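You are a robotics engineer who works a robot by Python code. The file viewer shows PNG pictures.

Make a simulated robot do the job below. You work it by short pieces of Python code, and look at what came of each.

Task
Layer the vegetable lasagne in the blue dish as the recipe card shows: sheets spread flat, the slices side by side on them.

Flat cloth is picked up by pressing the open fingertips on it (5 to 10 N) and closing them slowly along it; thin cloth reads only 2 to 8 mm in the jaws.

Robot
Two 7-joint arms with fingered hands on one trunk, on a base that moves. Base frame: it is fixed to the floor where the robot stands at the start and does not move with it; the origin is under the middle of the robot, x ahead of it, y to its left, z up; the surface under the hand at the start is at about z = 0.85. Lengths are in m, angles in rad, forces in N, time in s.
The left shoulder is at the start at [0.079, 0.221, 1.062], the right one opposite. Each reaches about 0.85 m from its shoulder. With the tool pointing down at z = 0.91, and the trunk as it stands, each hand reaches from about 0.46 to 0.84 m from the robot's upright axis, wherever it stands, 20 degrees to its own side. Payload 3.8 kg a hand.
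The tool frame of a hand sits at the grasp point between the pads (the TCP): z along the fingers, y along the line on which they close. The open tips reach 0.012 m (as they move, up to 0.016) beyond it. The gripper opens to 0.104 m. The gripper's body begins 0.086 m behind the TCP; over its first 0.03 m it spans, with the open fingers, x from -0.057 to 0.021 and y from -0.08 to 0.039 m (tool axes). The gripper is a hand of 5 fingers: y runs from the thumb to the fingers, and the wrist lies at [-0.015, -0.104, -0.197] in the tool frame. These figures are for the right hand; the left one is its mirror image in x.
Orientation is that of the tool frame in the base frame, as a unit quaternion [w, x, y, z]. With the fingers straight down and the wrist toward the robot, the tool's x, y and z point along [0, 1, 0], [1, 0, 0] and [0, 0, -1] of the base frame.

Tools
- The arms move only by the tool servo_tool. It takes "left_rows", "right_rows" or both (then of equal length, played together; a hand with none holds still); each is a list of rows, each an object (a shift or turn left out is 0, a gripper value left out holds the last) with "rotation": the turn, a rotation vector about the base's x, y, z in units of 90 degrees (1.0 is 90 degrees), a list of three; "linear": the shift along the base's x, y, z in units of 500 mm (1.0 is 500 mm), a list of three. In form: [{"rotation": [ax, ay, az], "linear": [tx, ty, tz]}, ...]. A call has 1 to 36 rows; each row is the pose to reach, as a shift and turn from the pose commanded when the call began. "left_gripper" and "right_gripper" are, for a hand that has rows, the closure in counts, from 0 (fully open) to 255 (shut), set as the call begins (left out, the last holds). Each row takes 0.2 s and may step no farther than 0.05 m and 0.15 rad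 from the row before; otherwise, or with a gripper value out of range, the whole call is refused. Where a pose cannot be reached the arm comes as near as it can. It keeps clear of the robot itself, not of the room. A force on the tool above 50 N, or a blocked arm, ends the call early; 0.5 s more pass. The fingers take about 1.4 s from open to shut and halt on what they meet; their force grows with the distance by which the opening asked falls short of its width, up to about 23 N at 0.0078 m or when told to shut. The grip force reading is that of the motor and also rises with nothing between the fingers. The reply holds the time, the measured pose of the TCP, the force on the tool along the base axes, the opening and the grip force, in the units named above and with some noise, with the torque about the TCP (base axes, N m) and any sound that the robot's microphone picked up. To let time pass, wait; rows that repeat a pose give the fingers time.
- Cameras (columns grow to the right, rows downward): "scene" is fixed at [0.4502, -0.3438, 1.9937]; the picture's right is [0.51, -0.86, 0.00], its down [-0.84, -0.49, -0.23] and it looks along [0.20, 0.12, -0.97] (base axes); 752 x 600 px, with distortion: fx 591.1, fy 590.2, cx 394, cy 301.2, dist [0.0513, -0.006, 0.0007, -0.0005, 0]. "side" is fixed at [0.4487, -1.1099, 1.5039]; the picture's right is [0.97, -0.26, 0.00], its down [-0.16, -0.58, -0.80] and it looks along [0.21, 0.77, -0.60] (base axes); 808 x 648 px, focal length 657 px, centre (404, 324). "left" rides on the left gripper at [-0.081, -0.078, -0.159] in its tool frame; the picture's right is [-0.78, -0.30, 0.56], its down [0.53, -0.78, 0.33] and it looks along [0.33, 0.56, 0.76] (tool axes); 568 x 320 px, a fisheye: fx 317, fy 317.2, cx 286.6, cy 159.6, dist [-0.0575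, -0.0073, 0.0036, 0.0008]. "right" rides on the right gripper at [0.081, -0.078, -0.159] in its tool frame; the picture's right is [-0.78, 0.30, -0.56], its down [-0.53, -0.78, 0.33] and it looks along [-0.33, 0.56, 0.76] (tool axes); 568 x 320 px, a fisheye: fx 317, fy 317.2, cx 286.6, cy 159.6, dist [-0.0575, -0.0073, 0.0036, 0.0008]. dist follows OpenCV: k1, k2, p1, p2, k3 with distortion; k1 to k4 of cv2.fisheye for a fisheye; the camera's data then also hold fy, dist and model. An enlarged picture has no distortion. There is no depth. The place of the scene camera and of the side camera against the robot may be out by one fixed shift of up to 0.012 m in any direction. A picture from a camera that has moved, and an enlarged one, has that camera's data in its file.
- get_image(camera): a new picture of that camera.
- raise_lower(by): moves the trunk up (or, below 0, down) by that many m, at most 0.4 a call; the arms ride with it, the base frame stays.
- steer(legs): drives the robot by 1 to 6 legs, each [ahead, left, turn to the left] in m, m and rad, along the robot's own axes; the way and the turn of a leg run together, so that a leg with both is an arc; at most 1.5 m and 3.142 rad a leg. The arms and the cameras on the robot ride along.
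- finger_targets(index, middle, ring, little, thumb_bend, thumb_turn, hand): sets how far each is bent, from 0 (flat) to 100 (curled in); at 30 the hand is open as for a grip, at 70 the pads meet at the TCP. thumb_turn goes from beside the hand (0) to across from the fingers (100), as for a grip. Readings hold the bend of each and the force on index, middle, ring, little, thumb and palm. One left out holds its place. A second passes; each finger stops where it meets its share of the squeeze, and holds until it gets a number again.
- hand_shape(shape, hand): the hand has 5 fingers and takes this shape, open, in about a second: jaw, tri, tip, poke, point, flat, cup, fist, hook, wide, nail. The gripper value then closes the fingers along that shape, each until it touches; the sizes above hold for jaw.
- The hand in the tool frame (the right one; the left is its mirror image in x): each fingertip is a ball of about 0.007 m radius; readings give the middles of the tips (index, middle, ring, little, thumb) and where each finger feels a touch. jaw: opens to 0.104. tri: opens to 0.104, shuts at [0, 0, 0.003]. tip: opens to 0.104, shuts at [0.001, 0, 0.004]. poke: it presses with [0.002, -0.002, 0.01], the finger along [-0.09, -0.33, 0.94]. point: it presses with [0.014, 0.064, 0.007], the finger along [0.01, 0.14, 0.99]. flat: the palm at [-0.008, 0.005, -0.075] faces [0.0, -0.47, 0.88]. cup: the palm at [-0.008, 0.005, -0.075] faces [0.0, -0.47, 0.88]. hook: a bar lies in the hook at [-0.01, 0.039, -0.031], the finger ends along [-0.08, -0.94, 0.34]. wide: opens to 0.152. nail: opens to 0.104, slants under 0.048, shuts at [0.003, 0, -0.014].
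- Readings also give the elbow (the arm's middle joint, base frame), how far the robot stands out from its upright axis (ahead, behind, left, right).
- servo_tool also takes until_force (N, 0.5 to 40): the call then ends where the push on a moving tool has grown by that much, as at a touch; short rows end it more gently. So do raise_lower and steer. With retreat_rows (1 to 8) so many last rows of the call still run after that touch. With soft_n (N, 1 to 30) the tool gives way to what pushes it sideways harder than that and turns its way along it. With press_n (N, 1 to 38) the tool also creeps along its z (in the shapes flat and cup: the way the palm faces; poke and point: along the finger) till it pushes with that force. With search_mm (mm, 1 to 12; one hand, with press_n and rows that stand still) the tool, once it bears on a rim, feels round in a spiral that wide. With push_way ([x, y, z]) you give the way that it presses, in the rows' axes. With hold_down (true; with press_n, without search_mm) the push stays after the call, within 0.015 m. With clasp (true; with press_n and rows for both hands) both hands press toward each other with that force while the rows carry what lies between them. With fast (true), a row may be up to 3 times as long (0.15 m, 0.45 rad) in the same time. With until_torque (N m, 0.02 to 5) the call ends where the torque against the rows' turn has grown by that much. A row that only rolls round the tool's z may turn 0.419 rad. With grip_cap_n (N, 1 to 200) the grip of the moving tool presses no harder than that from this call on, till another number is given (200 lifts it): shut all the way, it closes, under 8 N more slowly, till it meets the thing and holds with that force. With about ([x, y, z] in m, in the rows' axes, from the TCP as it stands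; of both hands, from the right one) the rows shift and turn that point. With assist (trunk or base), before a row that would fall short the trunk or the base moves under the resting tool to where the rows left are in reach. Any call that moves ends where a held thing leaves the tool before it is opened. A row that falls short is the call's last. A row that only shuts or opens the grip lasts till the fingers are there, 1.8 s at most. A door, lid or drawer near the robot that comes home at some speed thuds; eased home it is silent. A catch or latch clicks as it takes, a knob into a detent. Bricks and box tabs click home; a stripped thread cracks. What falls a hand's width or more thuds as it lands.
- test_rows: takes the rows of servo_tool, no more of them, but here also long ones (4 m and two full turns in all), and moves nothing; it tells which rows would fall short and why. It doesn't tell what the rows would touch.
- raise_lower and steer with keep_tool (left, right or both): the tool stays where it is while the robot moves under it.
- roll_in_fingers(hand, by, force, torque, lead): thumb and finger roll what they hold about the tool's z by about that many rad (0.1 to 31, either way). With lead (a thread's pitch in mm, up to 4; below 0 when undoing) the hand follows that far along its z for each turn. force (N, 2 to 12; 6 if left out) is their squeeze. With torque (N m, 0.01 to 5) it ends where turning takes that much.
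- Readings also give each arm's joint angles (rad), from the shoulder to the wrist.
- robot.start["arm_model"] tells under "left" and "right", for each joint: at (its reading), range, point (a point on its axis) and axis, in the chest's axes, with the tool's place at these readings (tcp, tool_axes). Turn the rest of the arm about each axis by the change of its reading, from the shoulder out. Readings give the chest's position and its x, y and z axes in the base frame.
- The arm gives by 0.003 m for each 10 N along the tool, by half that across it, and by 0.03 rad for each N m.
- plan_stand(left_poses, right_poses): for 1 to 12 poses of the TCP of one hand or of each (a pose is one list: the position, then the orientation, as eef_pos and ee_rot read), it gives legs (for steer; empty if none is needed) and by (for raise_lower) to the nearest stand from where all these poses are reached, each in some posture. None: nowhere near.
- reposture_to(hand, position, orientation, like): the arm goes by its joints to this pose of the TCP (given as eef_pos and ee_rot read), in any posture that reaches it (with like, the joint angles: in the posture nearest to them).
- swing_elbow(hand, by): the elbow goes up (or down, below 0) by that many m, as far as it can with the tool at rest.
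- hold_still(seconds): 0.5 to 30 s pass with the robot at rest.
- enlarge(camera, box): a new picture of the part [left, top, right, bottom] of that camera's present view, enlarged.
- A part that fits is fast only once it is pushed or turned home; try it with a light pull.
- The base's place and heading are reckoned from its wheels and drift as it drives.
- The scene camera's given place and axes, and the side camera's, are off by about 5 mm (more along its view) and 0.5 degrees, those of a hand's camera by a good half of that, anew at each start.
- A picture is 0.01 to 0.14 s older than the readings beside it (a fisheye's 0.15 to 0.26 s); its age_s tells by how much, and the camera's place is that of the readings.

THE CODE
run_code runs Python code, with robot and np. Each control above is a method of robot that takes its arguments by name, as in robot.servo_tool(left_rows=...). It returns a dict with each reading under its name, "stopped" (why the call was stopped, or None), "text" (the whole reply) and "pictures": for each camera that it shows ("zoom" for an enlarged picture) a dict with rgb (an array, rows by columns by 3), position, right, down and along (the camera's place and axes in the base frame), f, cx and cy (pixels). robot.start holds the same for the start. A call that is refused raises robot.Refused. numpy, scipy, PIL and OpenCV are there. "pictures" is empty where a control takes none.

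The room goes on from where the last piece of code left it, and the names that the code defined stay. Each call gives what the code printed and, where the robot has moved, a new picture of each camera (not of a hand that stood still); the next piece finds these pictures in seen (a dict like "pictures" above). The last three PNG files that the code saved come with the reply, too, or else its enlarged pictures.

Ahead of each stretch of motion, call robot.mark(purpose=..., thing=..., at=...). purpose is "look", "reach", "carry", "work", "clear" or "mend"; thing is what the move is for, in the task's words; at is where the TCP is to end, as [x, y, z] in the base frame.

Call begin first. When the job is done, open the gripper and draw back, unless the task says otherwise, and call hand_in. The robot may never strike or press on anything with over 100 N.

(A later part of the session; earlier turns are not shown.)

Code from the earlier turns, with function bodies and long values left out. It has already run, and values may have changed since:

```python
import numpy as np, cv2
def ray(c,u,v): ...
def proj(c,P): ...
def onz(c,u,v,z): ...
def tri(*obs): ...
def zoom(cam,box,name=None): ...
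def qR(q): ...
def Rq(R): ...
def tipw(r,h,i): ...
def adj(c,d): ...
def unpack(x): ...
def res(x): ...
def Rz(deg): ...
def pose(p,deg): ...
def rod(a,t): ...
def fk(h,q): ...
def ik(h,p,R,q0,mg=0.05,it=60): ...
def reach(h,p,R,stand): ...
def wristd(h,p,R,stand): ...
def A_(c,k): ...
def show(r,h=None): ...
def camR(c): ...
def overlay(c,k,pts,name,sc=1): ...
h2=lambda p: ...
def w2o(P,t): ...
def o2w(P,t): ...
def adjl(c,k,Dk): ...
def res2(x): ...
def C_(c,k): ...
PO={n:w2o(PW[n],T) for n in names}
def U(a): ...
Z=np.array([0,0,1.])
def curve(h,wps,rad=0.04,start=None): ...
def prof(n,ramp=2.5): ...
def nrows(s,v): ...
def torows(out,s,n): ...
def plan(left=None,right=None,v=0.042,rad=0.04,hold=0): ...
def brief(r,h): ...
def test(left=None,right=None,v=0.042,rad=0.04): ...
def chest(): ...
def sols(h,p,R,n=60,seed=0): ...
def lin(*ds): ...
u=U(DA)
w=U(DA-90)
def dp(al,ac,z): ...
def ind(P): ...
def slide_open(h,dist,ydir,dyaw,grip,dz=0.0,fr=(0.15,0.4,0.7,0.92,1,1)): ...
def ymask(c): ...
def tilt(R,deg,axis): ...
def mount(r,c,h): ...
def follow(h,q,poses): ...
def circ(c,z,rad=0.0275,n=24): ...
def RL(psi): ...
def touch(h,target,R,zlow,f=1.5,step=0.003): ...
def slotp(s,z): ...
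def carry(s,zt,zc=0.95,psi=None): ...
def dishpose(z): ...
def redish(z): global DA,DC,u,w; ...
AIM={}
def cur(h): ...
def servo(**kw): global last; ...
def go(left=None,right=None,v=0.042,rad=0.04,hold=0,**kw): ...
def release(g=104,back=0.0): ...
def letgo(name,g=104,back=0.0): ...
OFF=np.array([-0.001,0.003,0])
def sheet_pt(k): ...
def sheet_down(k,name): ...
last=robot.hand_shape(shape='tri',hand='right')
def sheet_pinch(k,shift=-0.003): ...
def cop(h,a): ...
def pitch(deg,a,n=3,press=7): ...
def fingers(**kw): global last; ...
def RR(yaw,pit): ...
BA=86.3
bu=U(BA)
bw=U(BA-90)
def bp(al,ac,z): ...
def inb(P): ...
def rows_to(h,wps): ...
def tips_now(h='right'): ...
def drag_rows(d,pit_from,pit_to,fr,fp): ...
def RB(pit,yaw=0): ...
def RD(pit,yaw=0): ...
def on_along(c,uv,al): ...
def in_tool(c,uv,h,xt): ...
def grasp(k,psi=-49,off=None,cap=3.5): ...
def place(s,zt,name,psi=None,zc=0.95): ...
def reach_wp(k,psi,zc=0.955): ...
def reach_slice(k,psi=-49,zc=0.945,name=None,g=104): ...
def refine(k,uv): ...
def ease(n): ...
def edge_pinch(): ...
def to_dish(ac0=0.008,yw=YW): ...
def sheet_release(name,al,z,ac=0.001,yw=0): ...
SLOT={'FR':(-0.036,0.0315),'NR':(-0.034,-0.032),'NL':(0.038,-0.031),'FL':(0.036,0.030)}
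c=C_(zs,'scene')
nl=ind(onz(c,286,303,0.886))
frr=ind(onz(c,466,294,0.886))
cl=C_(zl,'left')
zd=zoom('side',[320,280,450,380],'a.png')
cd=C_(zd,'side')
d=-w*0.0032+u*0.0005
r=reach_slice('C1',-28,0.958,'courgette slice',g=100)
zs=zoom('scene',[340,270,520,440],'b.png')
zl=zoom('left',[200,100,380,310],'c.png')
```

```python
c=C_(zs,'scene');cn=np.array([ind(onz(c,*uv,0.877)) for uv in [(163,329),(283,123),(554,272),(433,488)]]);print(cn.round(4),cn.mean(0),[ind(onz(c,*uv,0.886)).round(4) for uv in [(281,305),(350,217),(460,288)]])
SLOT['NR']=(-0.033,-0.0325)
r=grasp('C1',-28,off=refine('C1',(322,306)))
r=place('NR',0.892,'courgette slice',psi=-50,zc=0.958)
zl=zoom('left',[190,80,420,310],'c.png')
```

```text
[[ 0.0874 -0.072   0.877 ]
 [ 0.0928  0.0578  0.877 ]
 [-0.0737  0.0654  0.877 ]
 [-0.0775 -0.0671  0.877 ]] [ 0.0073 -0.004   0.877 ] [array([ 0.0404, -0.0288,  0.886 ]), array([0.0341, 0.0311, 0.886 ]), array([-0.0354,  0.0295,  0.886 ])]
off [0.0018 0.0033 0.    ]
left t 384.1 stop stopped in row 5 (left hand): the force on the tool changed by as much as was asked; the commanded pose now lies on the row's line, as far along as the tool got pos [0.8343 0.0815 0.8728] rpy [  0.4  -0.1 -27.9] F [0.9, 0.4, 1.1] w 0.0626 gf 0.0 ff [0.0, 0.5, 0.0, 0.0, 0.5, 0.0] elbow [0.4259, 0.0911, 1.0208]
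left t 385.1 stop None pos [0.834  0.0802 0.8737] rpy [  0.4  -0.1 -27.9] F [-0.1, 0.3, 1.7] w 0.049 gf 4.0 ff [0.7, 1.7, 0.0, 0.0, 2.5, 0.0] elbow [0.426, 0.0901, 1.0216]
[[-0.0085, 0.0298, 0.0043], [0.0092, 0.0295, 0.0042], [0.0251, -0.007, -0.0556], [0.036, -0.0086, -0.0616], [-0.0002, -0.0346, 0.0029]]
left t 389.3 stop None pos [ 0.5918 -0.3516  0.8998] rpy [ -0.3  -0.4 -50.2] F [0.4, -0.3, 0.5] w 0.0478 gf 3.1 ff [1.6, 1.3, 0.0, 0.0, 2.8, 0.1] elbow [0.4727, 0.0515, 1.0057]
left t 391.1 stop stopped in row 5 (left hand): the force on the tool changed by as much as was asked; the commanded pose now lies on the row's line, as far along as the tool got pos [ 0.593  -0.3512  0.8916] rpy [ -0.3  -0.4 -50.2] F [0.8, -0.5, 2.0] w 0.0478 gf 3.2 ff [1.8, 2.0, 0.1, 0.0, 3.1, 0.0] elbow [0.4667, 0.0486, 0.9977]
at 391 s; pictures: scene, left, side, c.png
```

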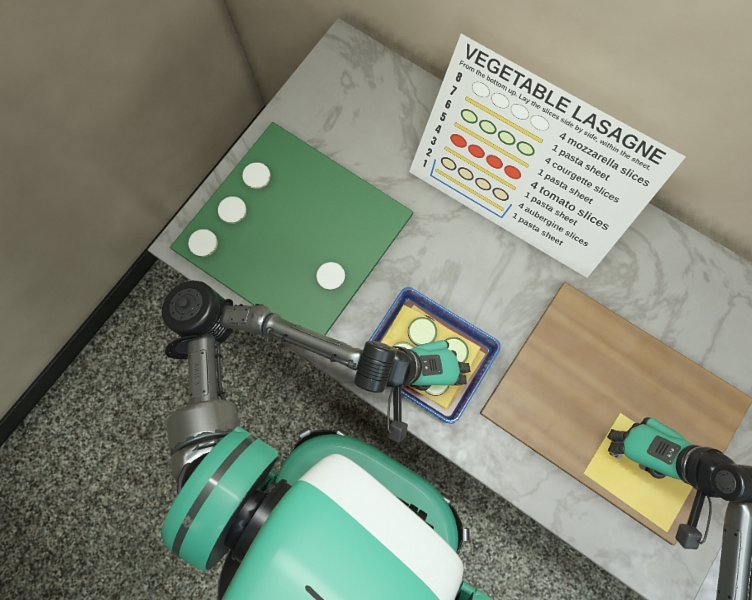

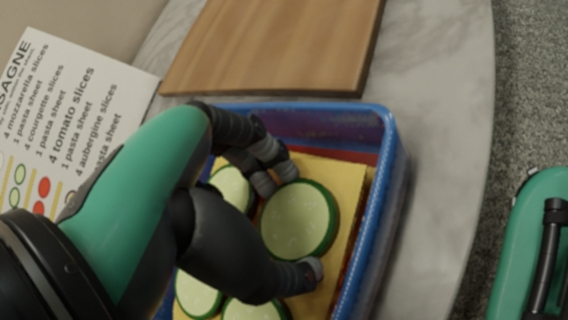

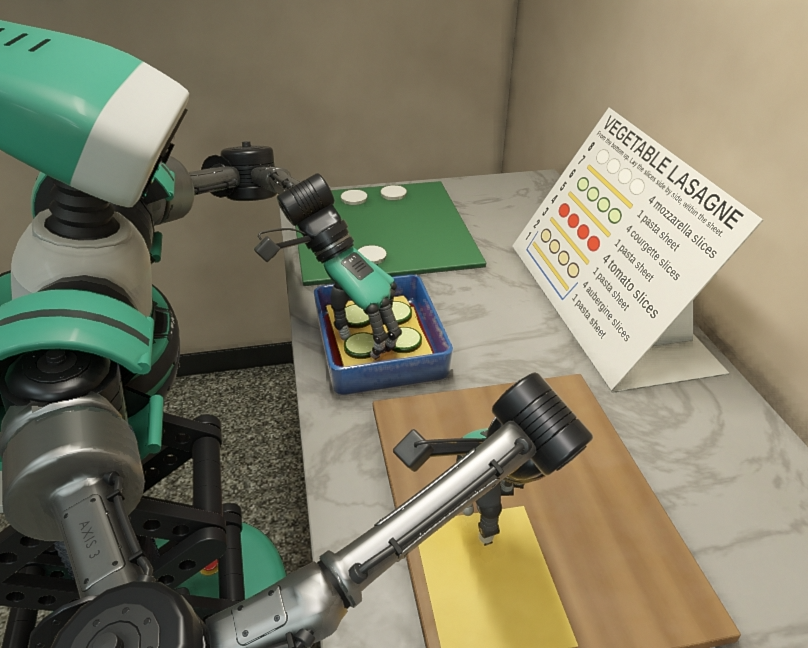

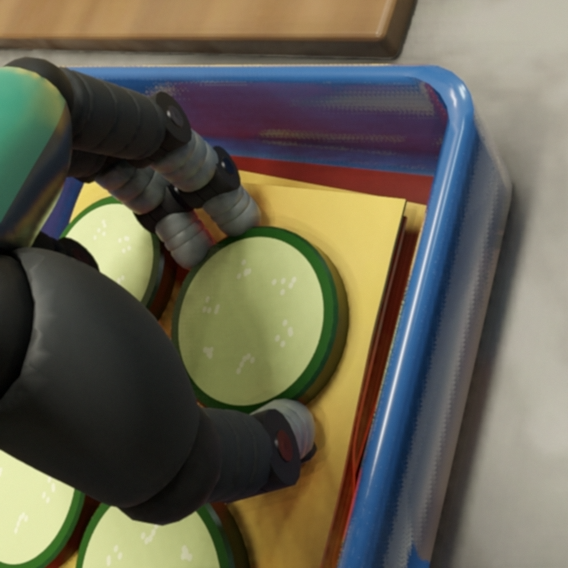

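```python
r=letgo('courgette slice',g=108)
p,R=cur('left');t=PO['M2']+OFF
robot.mark(purpose='reach',thing='fourth pasta sheet',at=[float(x) for x in bp(-0.2525,-0.1365,0.881)])
r=go(left=[(np.r_[p[:2],0.96],R),(np.r_[t[:2],0.95],RL(-45))],right=[(bp(-0.2525,-0.1365,0.889),RB(-10,-1.3))],v=0.042,rad=0.035,left_gripper=100)
zs=zoom('scene',[340,270,520,440],'b.png');zr=zoom('right',[170,90,400,320],'c.png');zd=zoom('side',[300,260,470,400],'a.png');redish(zs)
```

```text
left t 392.9 stop None pos [ 0.593  -0.3513  0.8943] rpy [ -0.3  -0.4 -50.2] F [-0.8, 0.3, 0.0] w 0.0601 gf 0.1 ff [0.0, 0.1, 0.0, 0.0, 0.0, 0.1] elbow [0.4678, 0.0489, 1.0028]
left t 396.6 stop None pos [0.6788 0.1734 0.9501] rpy [  0.1  -0.3 -44.7] F [-1.0, 0.4, 0.8] w 0.0628 gf 0.1 ff [0.0, 0.0, 0.0, 0.1, 0.0, 0.0] elbow [0.3199, 0.1383, 1.0619]
right t 396.6 stop None pos [ 0.6465 -0.71    0.8885] rpy [ 0.   9.8 85.1] F [0.3, -1.2, -0.5] w 0.0259 gf 0.1 ff [0.0, 0.1, 0.1, 0.0, 0.0, 0.0] elbow [0.3446, -0.8729, 1.0625]
dish [ 0.6266 -0.3183  0.    ] 88.6 (213.9716339111328, 179.50692749023438)
at 397 s; pictures: scene, right, left, side, b.png, c.png, a.png
```

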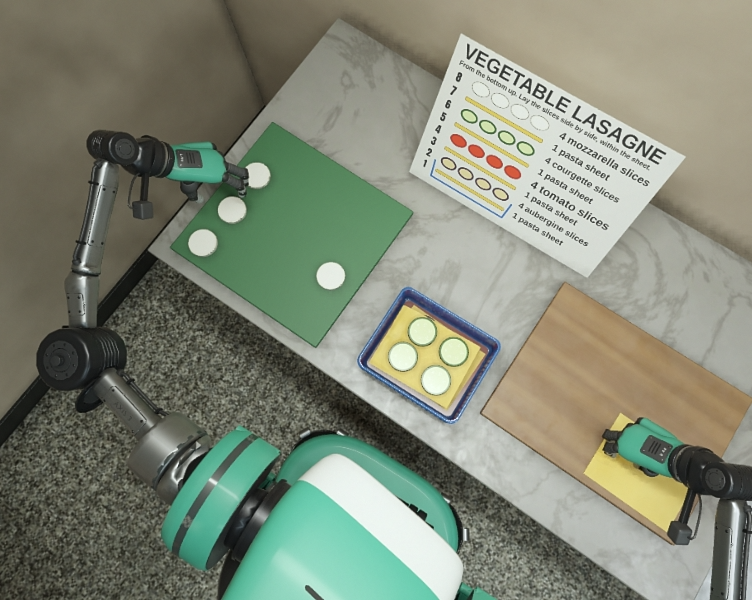

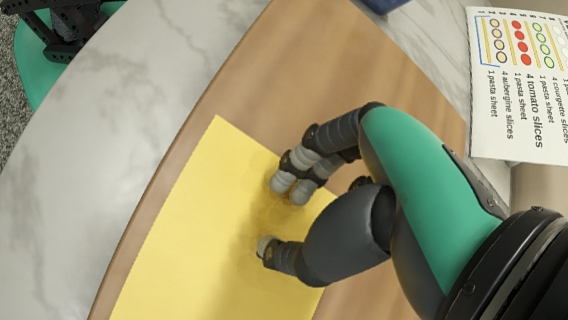

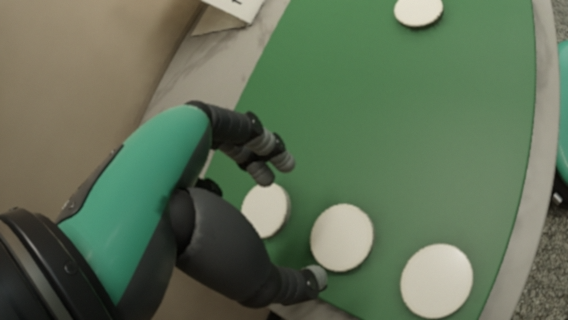

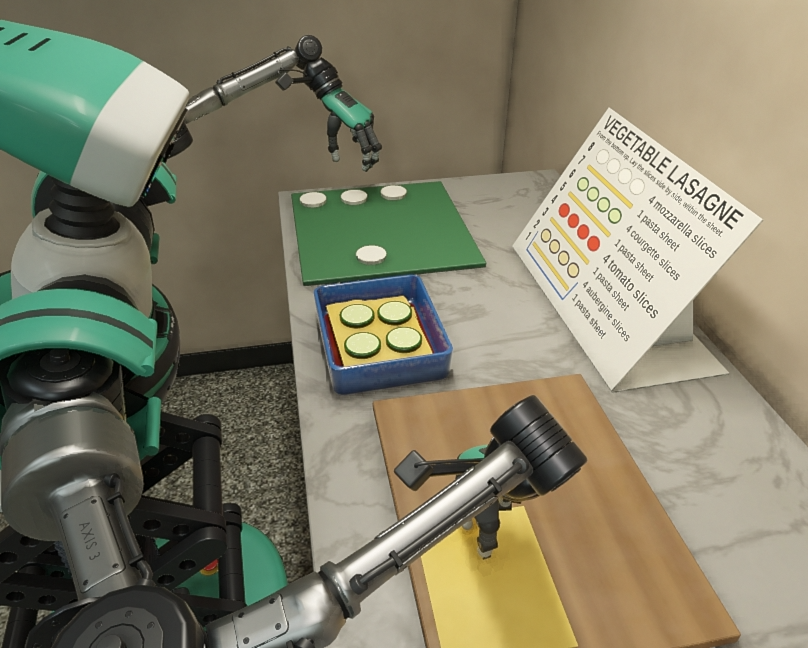

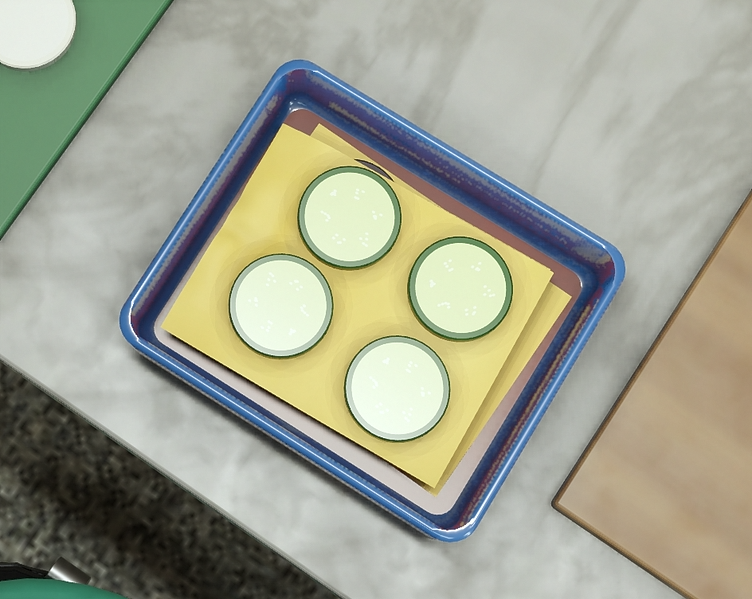

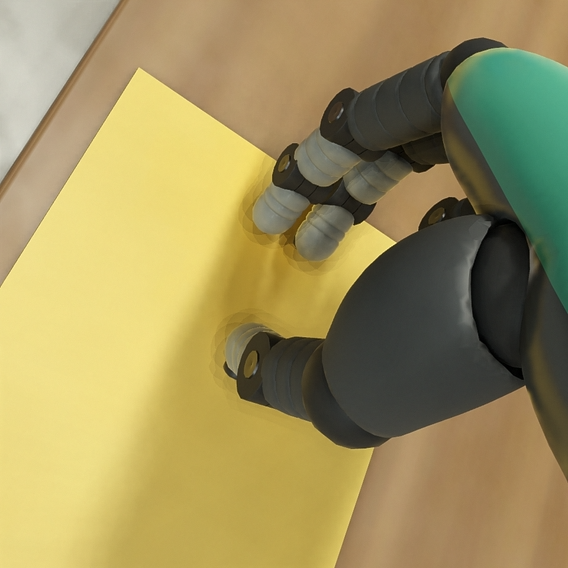

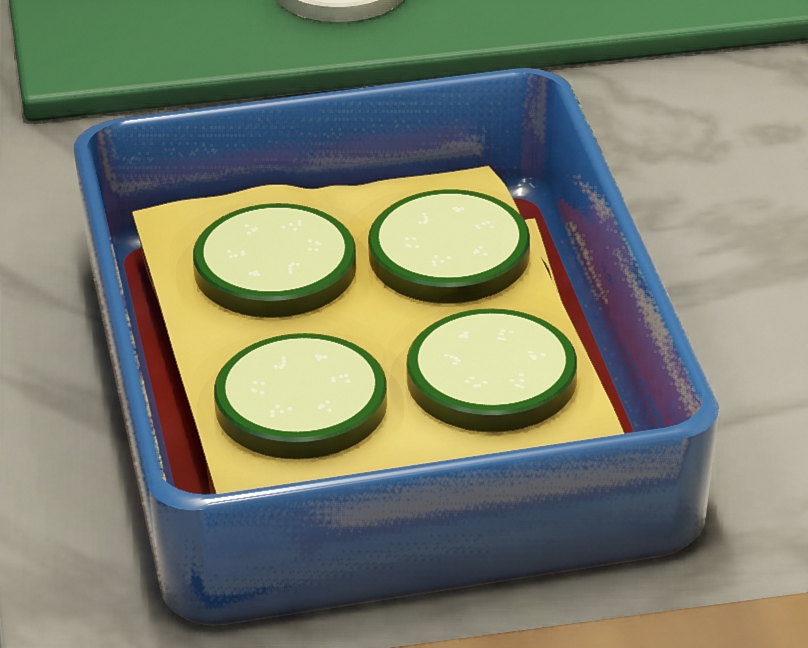

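```python
c=C_(zs,'scene');print([ind(onz(c,*uv,0.888)).round(4) for uv in [(281,305),(350,217),(460,288),(397,388)]])
cr=C_(zr,'right');e1,e2=inb(onz(cr,139,67,0.8687)),inb(onz(cr,395,242,0.8687));print(e1,e2)
r=touch('right',bp(-0.2535,-0.1365,0),RB(-10,-1.3),0.877,f=2.5,step=0.003)
f=inb((tipw(last,'right',0)+tipw(last,'right',1))/2);print('fingers',f)
assert 0.872<f[2]<0.8785
marg=np.interp(f[1],[e1[1],e2[1]],[e1[0],e2[0]])-f[0];print('margin',marg)
fa=0.0155-marg+0.001
robot.mark(purpose='work',thing='fourth pasta sheet',at=[float(x) for x in bp(fa-0.017,0.0,0.885)])
AIM.pop('right',None)
n=17;fr=ease(n);D=np.array([fa-f[0],0.0-f[1]])
def bez(s):
    P=[np.zeros(2),np.array([0.25*D[0],0.55*D[1]]),np.array([0.5*D[0],D[1]]),D]
    return (1-s)**3*P[0]+3*(1-s)**2*s*P[1]+3*(1-s)*s**2*P[2]+s**3*P[3]
R1=RB(-10,-1.3)
rows=[{'linear':[float(x) for x in (bu*bez(s)[0]+bw*bez(s)[1])/0.5],'rotation':[float(x) for x in (RB(-10-8*s,-1.3+1.3*s)*R1.inv()).as_rotvec()/(np.pi/2)]} for s in fr]
r=servo(right_rows=rows,press_n=3.5,push_way=[0,0,-1],about=[float(x) for x in (bu*0.019-Z*0.0075)])
print([inb(tipw(last,'right',i)).round(4) for i in (0,1,4)])
z2=zoom('scene',[490,270,640,420],'a.png');zr=zoom('right',[150,80,380,310],'c.png');zd=zoom('side',[450,340,640,500],'b.png')
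```

```text
[array([ 0.0402, -0.029 ,  0.888 ]), array([0.034 , 0.0308, 0.888 ]), array([-0.0354,  0.0291,  0.888 ]), array([-0.0345, -0.0339,  0.888 ])]
[-0.2076 -0.201   0.8687] [-0.2096 -0.0895  0.8687]
right t 398.0 stop stopped in row 5 (right hand): the force on the tool changed by as much as was asked; the commanded pose now lies on the row's line, as far along as the tool got pos [ 0.6469 -0.7116  0.8817] rpy [ 0.   9.8 85.2] F [0.2, -0.5, 0.8] w 0.0262 gf 0.1 ff [0.0, 0.0, 0.0, 0.0, 0.0, 0.1] elbow [0.3442, -0.8759, 1.0591]
fingers [-0.2339 -0.1366  0.8746]
margin 0.025101676461877415
right t 401.9 stop None pos [ 0.7979 -0.4924  0.8849] rpy [ 0.1 17.6 86.2] F [0.0, -2.4, 3.1] w 0.0264 gf 0.1 ff [0.1, 0.1, 0.0, 0.1, 0.1, 0.0] elbow [0.5335, -0.7038, 1.0531]
[array([-0.0067, -0.0091,  0.8754]), array([-0.0064,  0.0083,  0.875 ]), array([-0.0463, -0.0009,  0.8889])]
at 402 s; pictures: scene, right, side, a.png, c.png, b.png
```

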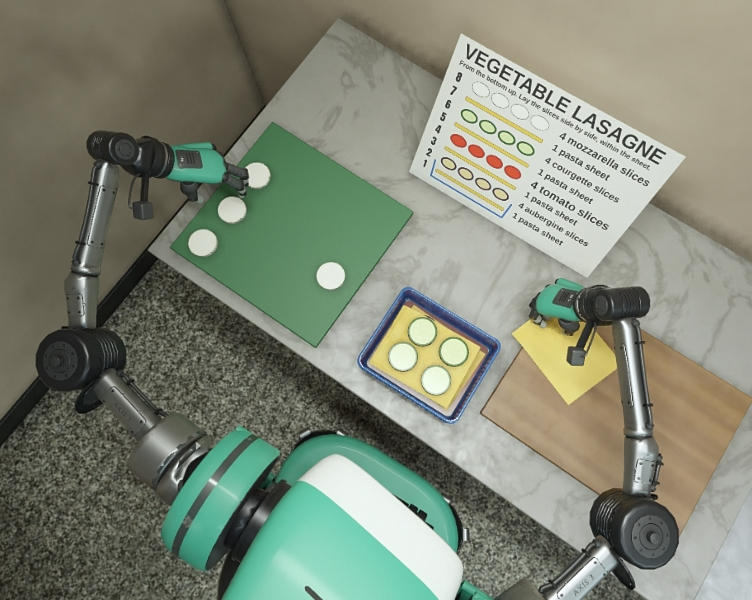

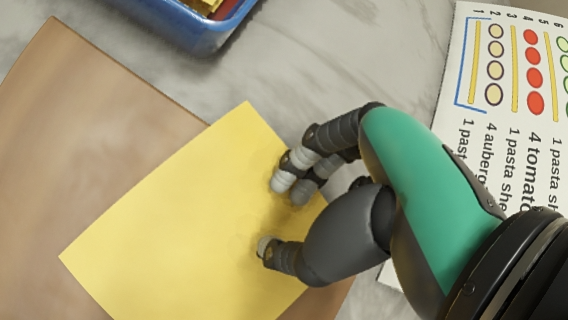

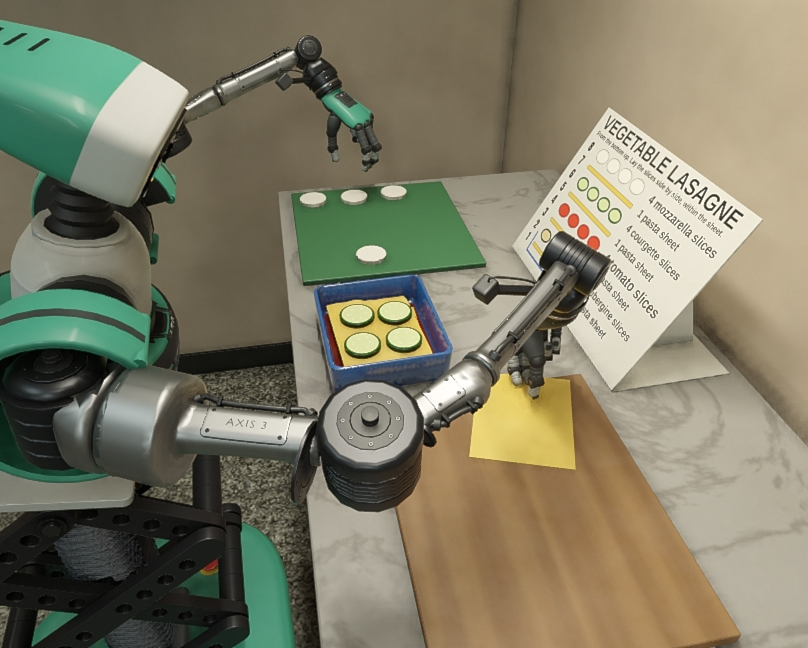

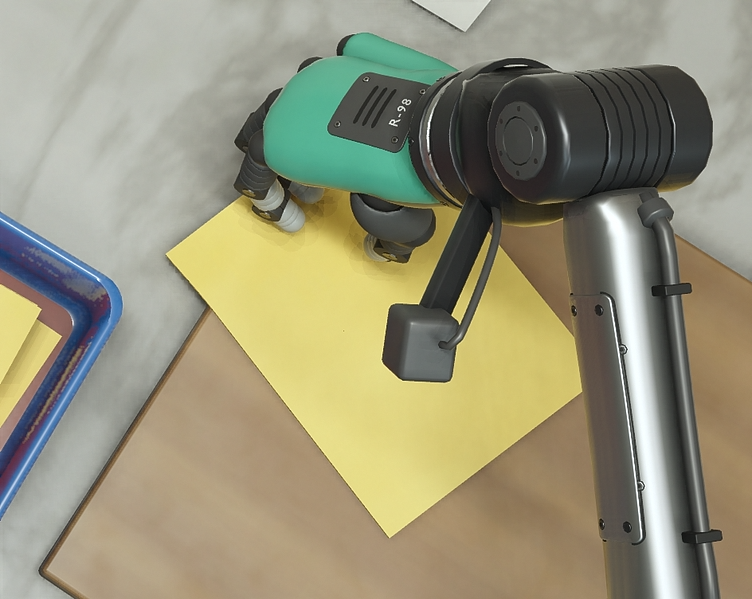

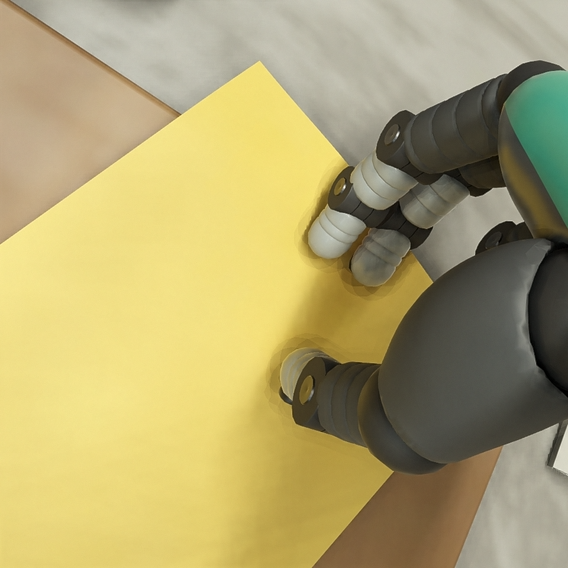

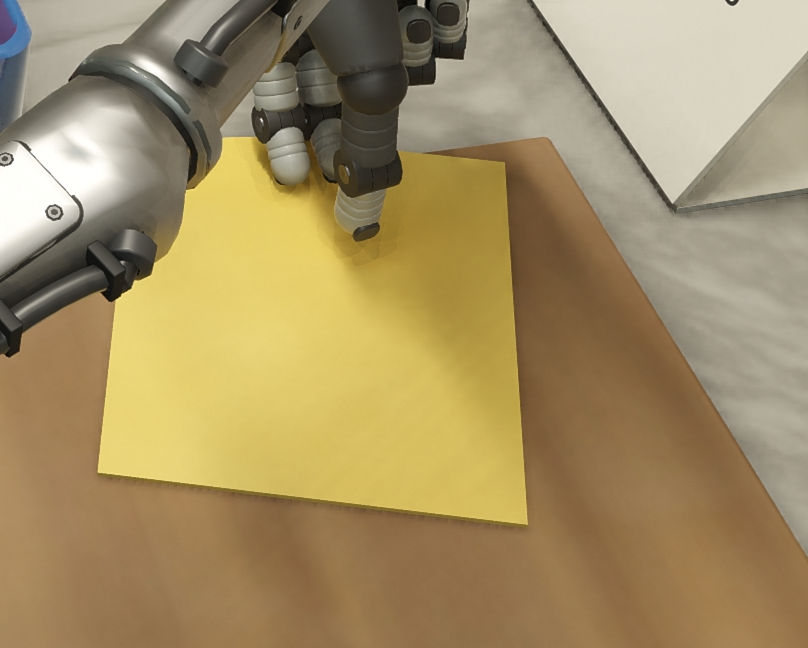

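```python
cs,cd,cr=C_(z2,'scene'),C_(zd,'side'),C_(zr,'right')
for n,o in dict(sn=[(cs,166,255),(cr,260,61)],nb=[(cs,390,538),(cd,98,473)]).items():
    P,e=tri(*o);print(n,inb(P).round(4),e)
nb=inb(onz(cd,98,473,0.869));fb=inb(onz(cd,528,524,0.869));ff=inb(onz(cd,505,162,0.869));print(nb,fb,ff)
ax=(ff-fb)[:2];ax/=np.linalg.norm(ax);skew=-np.degrees(np.arctan2(ax[1],ax[0]));cen=(nb+ff)[:2]/2;em=cen+ax*0.0837
f=inb((tipw(last,'right',0)+tipw(last,'right',1))/2)
print('skew',skew,'edge mid',em,'fingers',f,'margin',(em-f[:2])@ax,'side',(em-f[:2])@np.array([-ax[1],ax[0]]))
```

```text
sn [ 0.0313 -0.0559  0.8664] [0.0005, 0.0005]
nb [-0.1253 -0.1121  0.8694] [0.0002, 0.0002]
[-0.125  -0.1118  0.869 ] [-0.1695  0.0116  0.869 ] [-0.0122  0.069   0.869 ]
skew -20.04118153751222 edge mid [0.01   0.0073] fingers [-0.0065 -0.0004  0.8752] margin 0.01821070386013956 side 0.001530674012427275
at 402 s; pictures: none, as the robot has not moved
```

```python
AIM.pop('right',None)
p,R1=cur('right');ab=(tipw(last,'right',0)+tipw(last,'right',1))/2-p
seq=[(-13,0),(-7,0),(-2,0),(0.4,0),(0.4,1.5),(0.4,6),(0.4,11),(0.4,16),(0.4,19.5),(0.4,20.5)]
rows=[{'linear':[0,0,0],'rotation':[float(x) for x in (RB(a,b)*RB(-18,0).inv()).as_rotvec()/(np.pi/2)]} for a,b in seq]
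r=servo(right_rows=rows,press_n=6,push_way=[0,0,-1],about=[float(x) for x in ab])
print([inb(tipw(last,'right',i)).round(4) for i in (0,1,4)],cop('right',BA+20))
z2=zoom('scene',[490,270,640,420],'a.png');zr=zoom('right',[110,80,380,310],'c.png');zd=zoom('side',[450,340,640,500],'b.png')
```

```text
right t 404.4 stop None pos [ 0.8051 -0.4942  0.8766] rpy [ -0.3  -0.5 106.7] F [-0.7, 1.2, 1.4] w 0.0267 gf 4.1 ff [0.0, 0.1, 0.0, 0.0, 0.0, 0.0] elbow [0.5358, -0.6891, 1.0314]
[array([-0.0122, -0.0069,  0.8737]), array([-0.009 ,  0.0094,  0.8751]), array([-0.0389,  0.0105,  0.8754])] 0.00027201684671792487
at 405 s; pictures: scene, right, side, a.png, c.png, b.png
```

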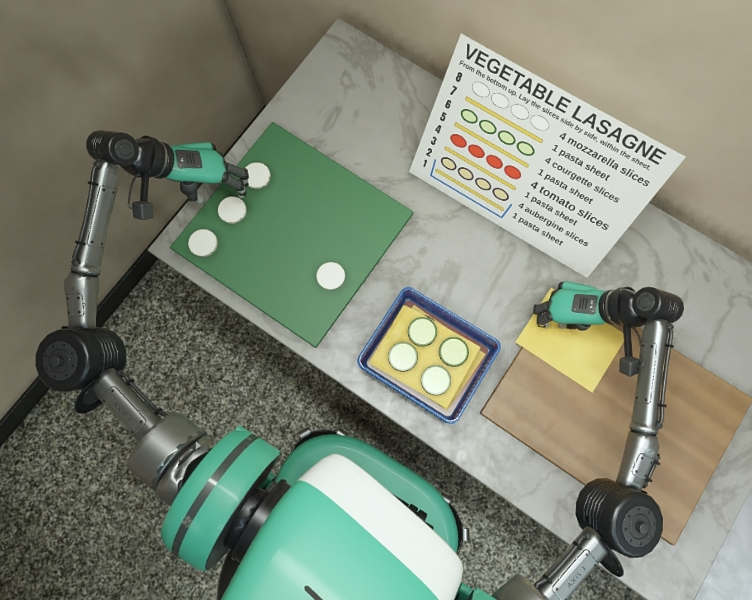

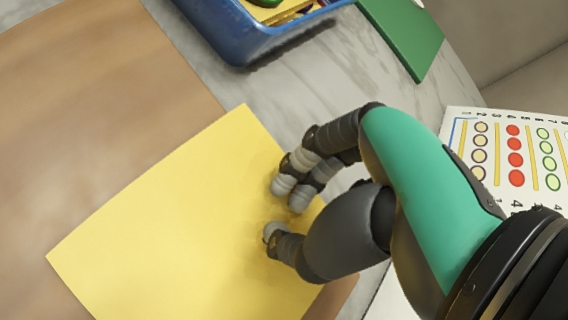

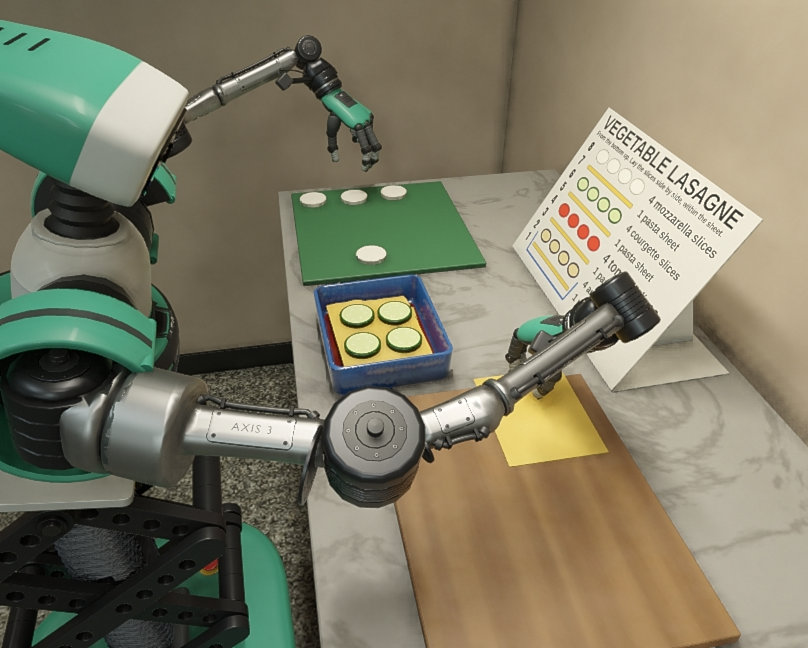

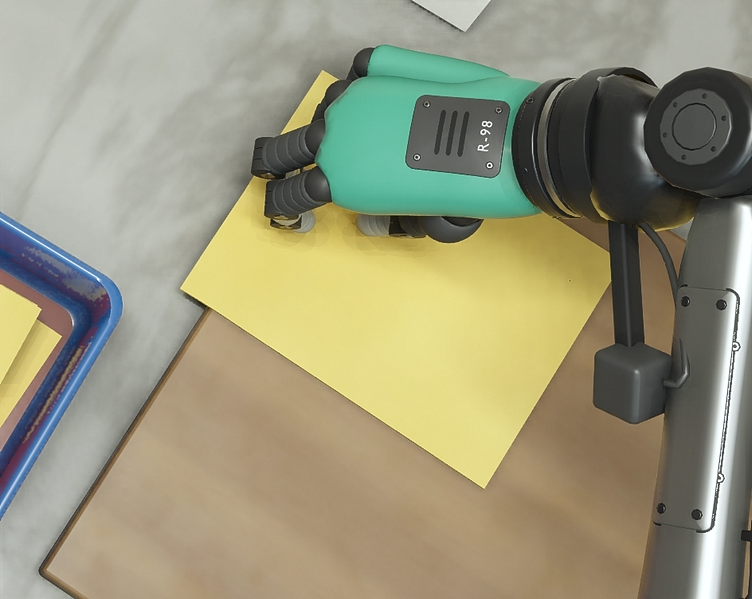

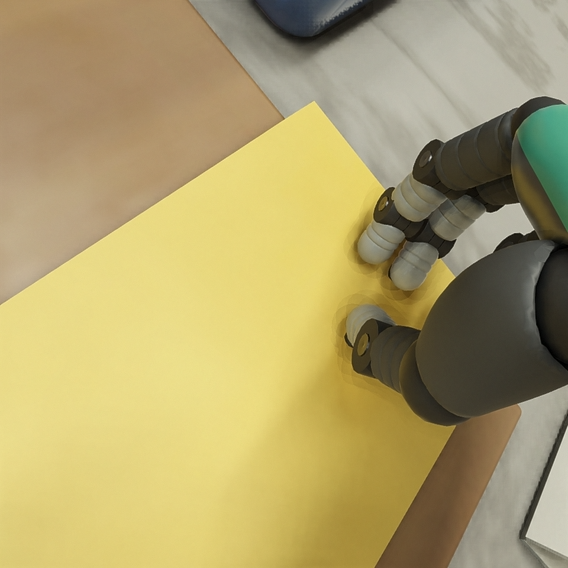

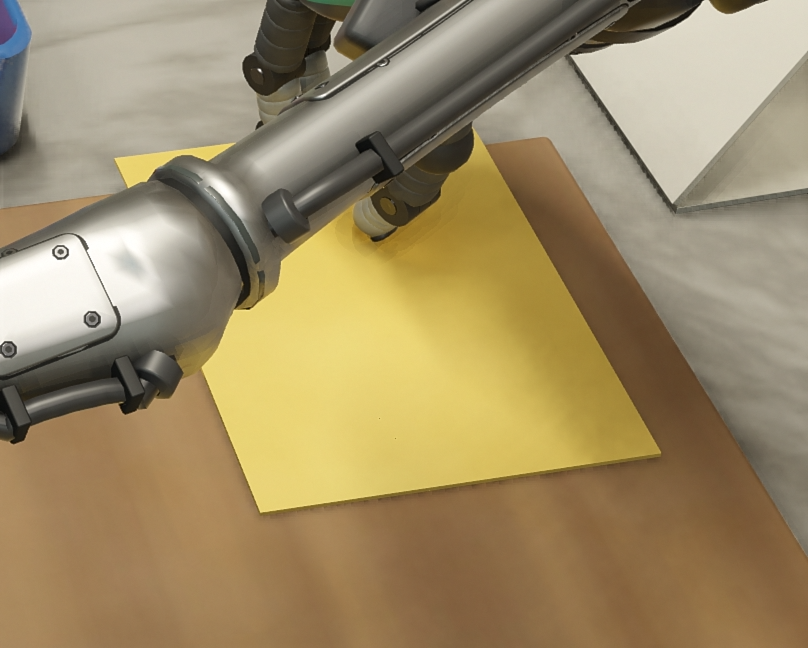

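```python
cs,cd,cr=C_(z2,'scene'),C_(zd,'side'),C_(zr,'right')
print([inb(onz(cs,*uv,0.868)).round(4) for uv in [(180,288),(322,70),(485,488)]],inb(onz(cd,661,454,0.869)).round(4),tri((cs,180,288),(cd,115,158))[0][2])
print(last['right_fingertips'],last['right_bend'],last['right_wrist_force'],last.get('right_mean force'),[inb(x).round(4) for x in tips_now()[[0,1,4]]])
```

```text
[array([ 0.0173, -0.0668,  0.868 ]), array([0.0167, 0.0644, 0.868 ]), array([-0.1506, -0.0668,  0.868 ])] [-0.1507  0.0638  0.869 ] 0.8676785843101924
[[0.008, 0.0177, 0.003], [-0.0084, 0.0151, 0.0017], [-0.0252, -0.007, -0.0585], [-0.036, -0.007, -0.0654], [0.001, -0.0134, 0.0011]] [62.0, 65.0, 97.0, 98.0, 62.0, 100.0] [-0.7, 1.2, 1.4] None [array([-0.0127, -0.0072,  0.873 ]), array([-0.0076,  0.0095,  0.873 ]), array([-0.0396,  0.0106,  0.874 ])]
at 405 s; pictures: scene, side
```

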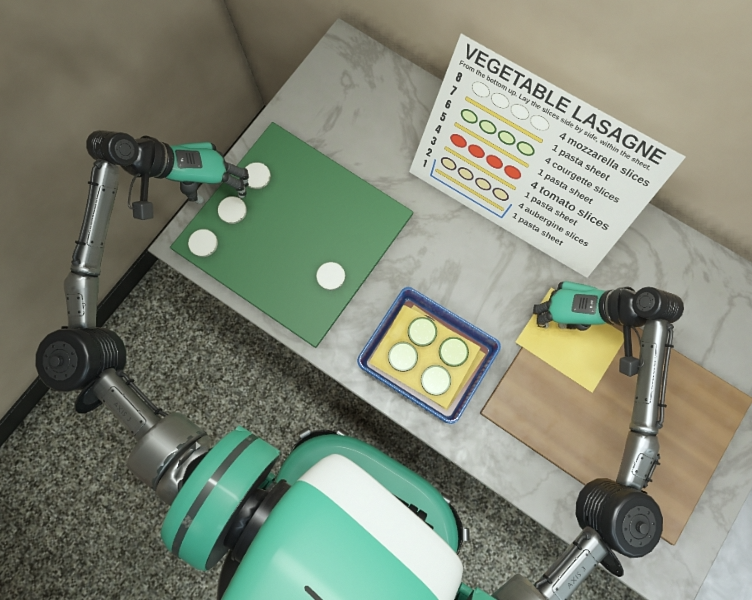

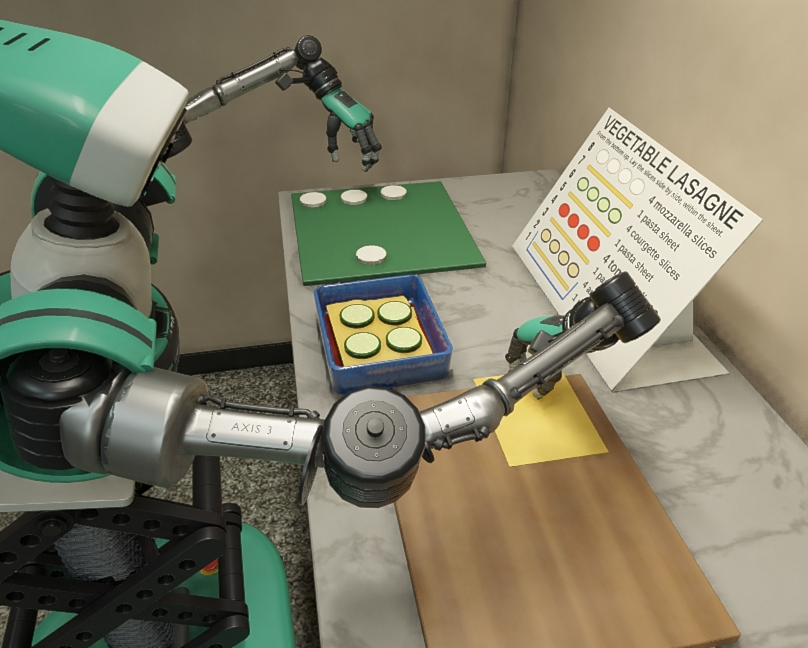

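```python
AIM.pop('right',None)
robot.mark(purpose='reach',thing='fourth pasta sheet',at=[float(x) for x in bp(-0.004,-0.001,0.874)])
p=inb(cur('right')[0]);print(p)
wp=[(bp(p[0],p[1],0.897),RB(-2,18)),(bp(0.023,-0.018,0.900),RB(-31,2)),(bp(0.024,-0.026,0.8795),RB(-36,0))]
r=go(right=wp,v=0.016,rad=0.008)
print([inb(tipw(last,'right',i)).round(4) for i in (0,1,4)],last['right_fingertips'])
z2=zoom('scene',[490,270,640,420],'a.png');zr=zoom('right',[150,100,380,310],'c.png');zd=zoom('side',[450,340,640,500],'b.png')
```

```text
[-0.026   0.0068  0.8766]
right t 408.7 stop None pos [ 0.7748 -0.443   0.8794] rpy [ 0.3 35.6 86.5] F [-0.2, -0.2, -0.2] w 0.0284 gf 0.1 ff [0.0, 0.0, 0.0, 0.1, 0.0, 0.1] elbow [0.552, -0.6364, 1.0678]
[array([ 0.0378, -0.0353,  0.8644]), array([ 0.037 , -0.0178,  0.8644]), array([ 0.0038, -0.0263,  0.8894])] [[0.0085, 0.0207, 0.0036], [-0.009, 0.02, 0.0041], [-0.025, -0.0071, -0.0557], [-0.0362, -0.0084, -0.0624], [-0.0004, -0.0215, 0.0031]]
at 409 s; pictures: scene, right, side, a.png, c.png, b.png
```

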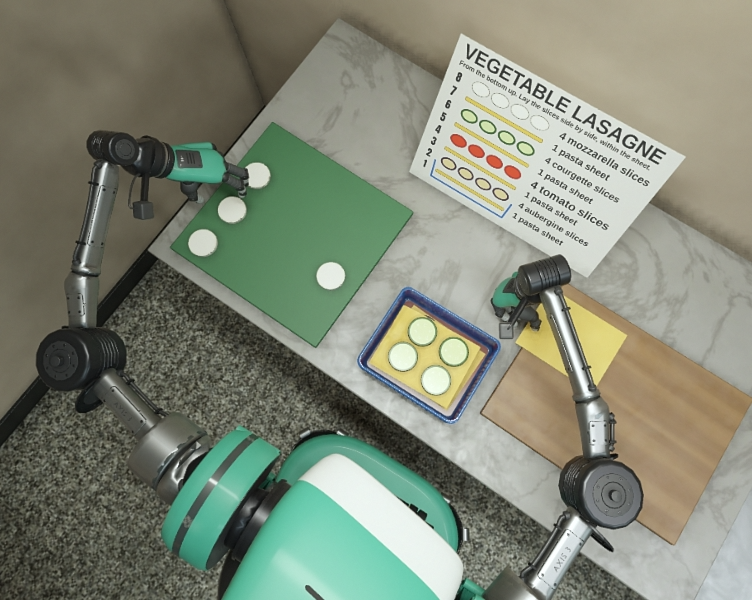

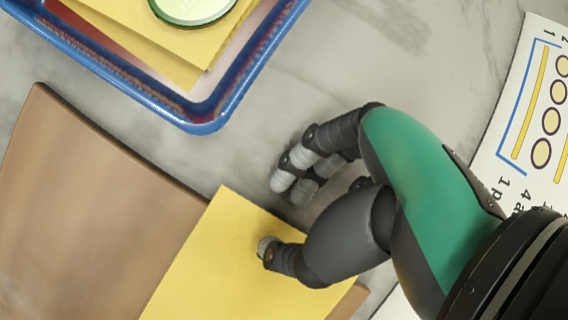

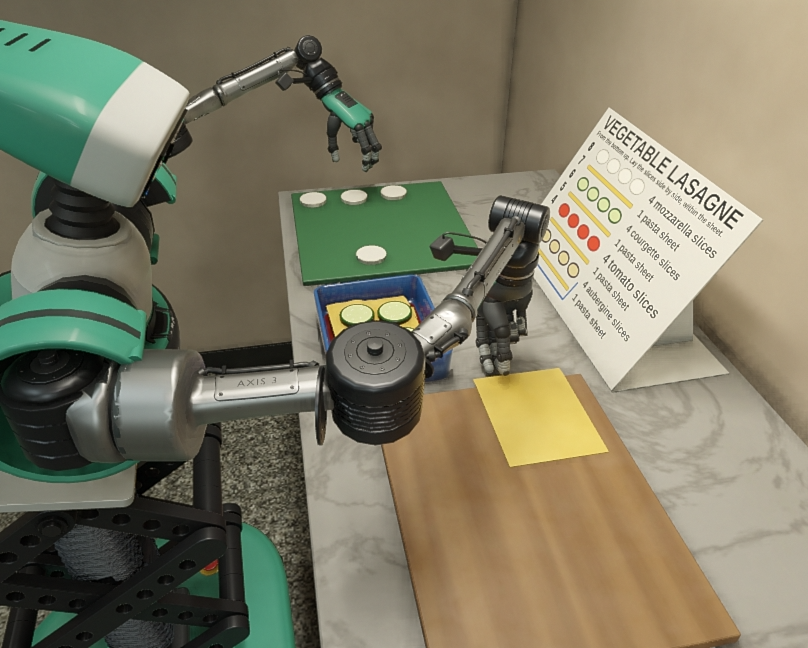

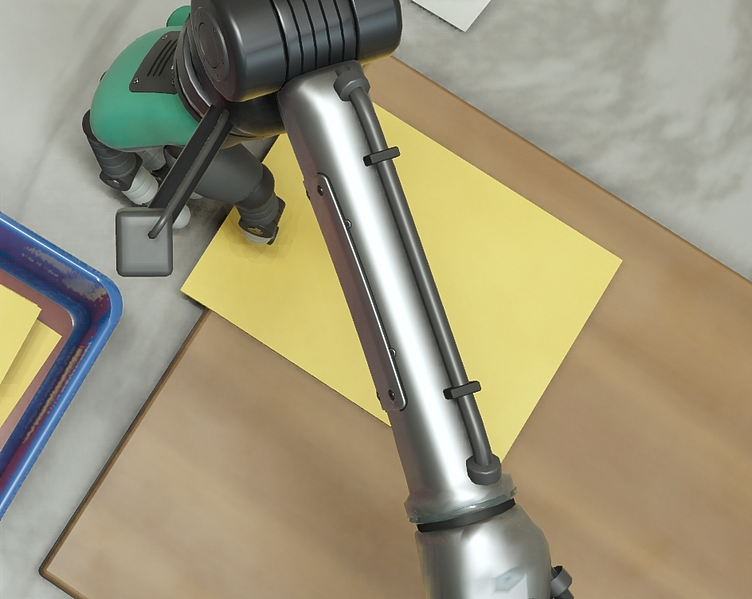

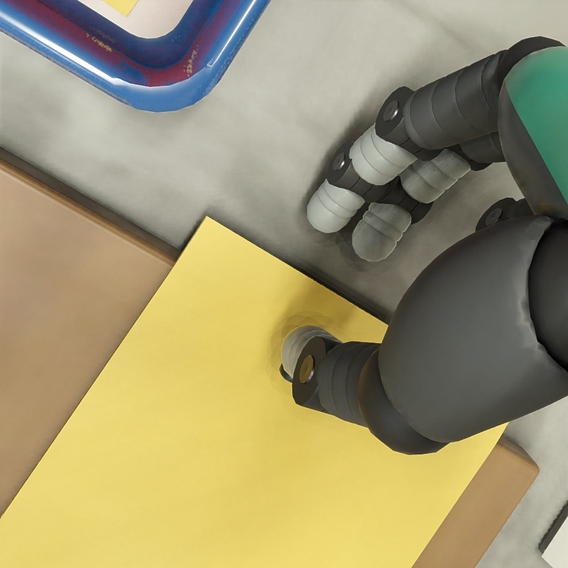

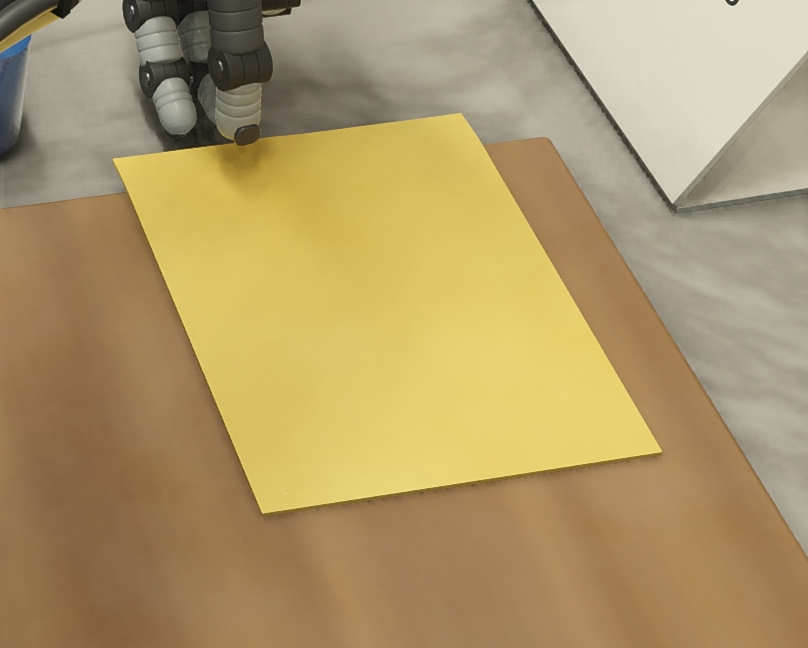

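```python
r=servo(right_rows=rows_to('right',[(bp(0.019,-0.026,0.877),RB(-36,0)),(bp(0.016,-0.026,0.875),RB(-36,0)),(bp(0.015,-0.026,0.873),RB(-36,0)),(bp(0.015,-0.026,0.871),RB(-36,0)),(bp(0.015,-0.026,0.869),RB(-36,0))]),until_force=1.2)
print([inb(tipw(last,'right',i)).round(4) for i in (0,1,4)],last.get('right_touch'))
assert r['stopped'] and inb(tipw(last,'right',1))[2]<0.8597
p=inb(cur('right')[0]);print(p)
pts=[(0.012,-0.025),(0.008,-0.021),(0.0045,-0.016),(0.0015,-0.011),(-0.0015,-0.006),(-0.0035,-0.0025),(-0.004,-0.0015)]
r=servo(right_rows=lin(*[bu*(a-p[0])+bw*(b-p[1]) for a,b in pts]),press_n=1.5,push_way=[0,0,-1])
print([inb(tipw(last,'right',i)).round(4) for i in (0,1,4)],last.get('right_touch'))
zr=zoom('right',[170,110,370,290],'a.png');zd=zoom('side',[450,340,640,500],'b.png')
```

```text
right t 410.2 stop stopped in row 5 (right hand): the force on the tool changed by as much as was asked; the commanded pose now lies on the row's line, as far along as the tool got pos [ 0.7753 -0.4488  0.8721] rpy [ 0.3 35.7 86.4] F [0.1, 0.0, -0.2] w 0.0273 gf 0.1 ff [0.0, 0.1, 0.1, 0.1, 0.0, 0.0] elbow [0.5512, -0.6451, 1.064]
[array([ 0.0321, -0.0344,  0.8571]), array([ 0.0316, -0.0162,  0.8568]), array([-0.0019, -0.0255,  0.8821])] None
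[ 0.0173 -0.0259  0.8721]
right t 411.8 stop None pos [ 0.7978 -0.4728  0.8736] rpy [ 0.3 35.5 86.5] F [-1.1, 0.6, 2.6] w 0.0278 gf 0.2 ff [0.0, 1.7, 0.1, 0.1, 0.0, 0.0] elbow [0.5515, -0.6366, 1.0658]
[array([ 0.0096, -0.0104,  0.8587]), array([0.0091, 0.0078, 0.8583]), array([-0.0245, -0.0014,  0.8836])] [None, [-0.008, 0.0401, -0.0003], None, None, None]
at 412 s; pictures: scene, right, side, a.png, b.png
```

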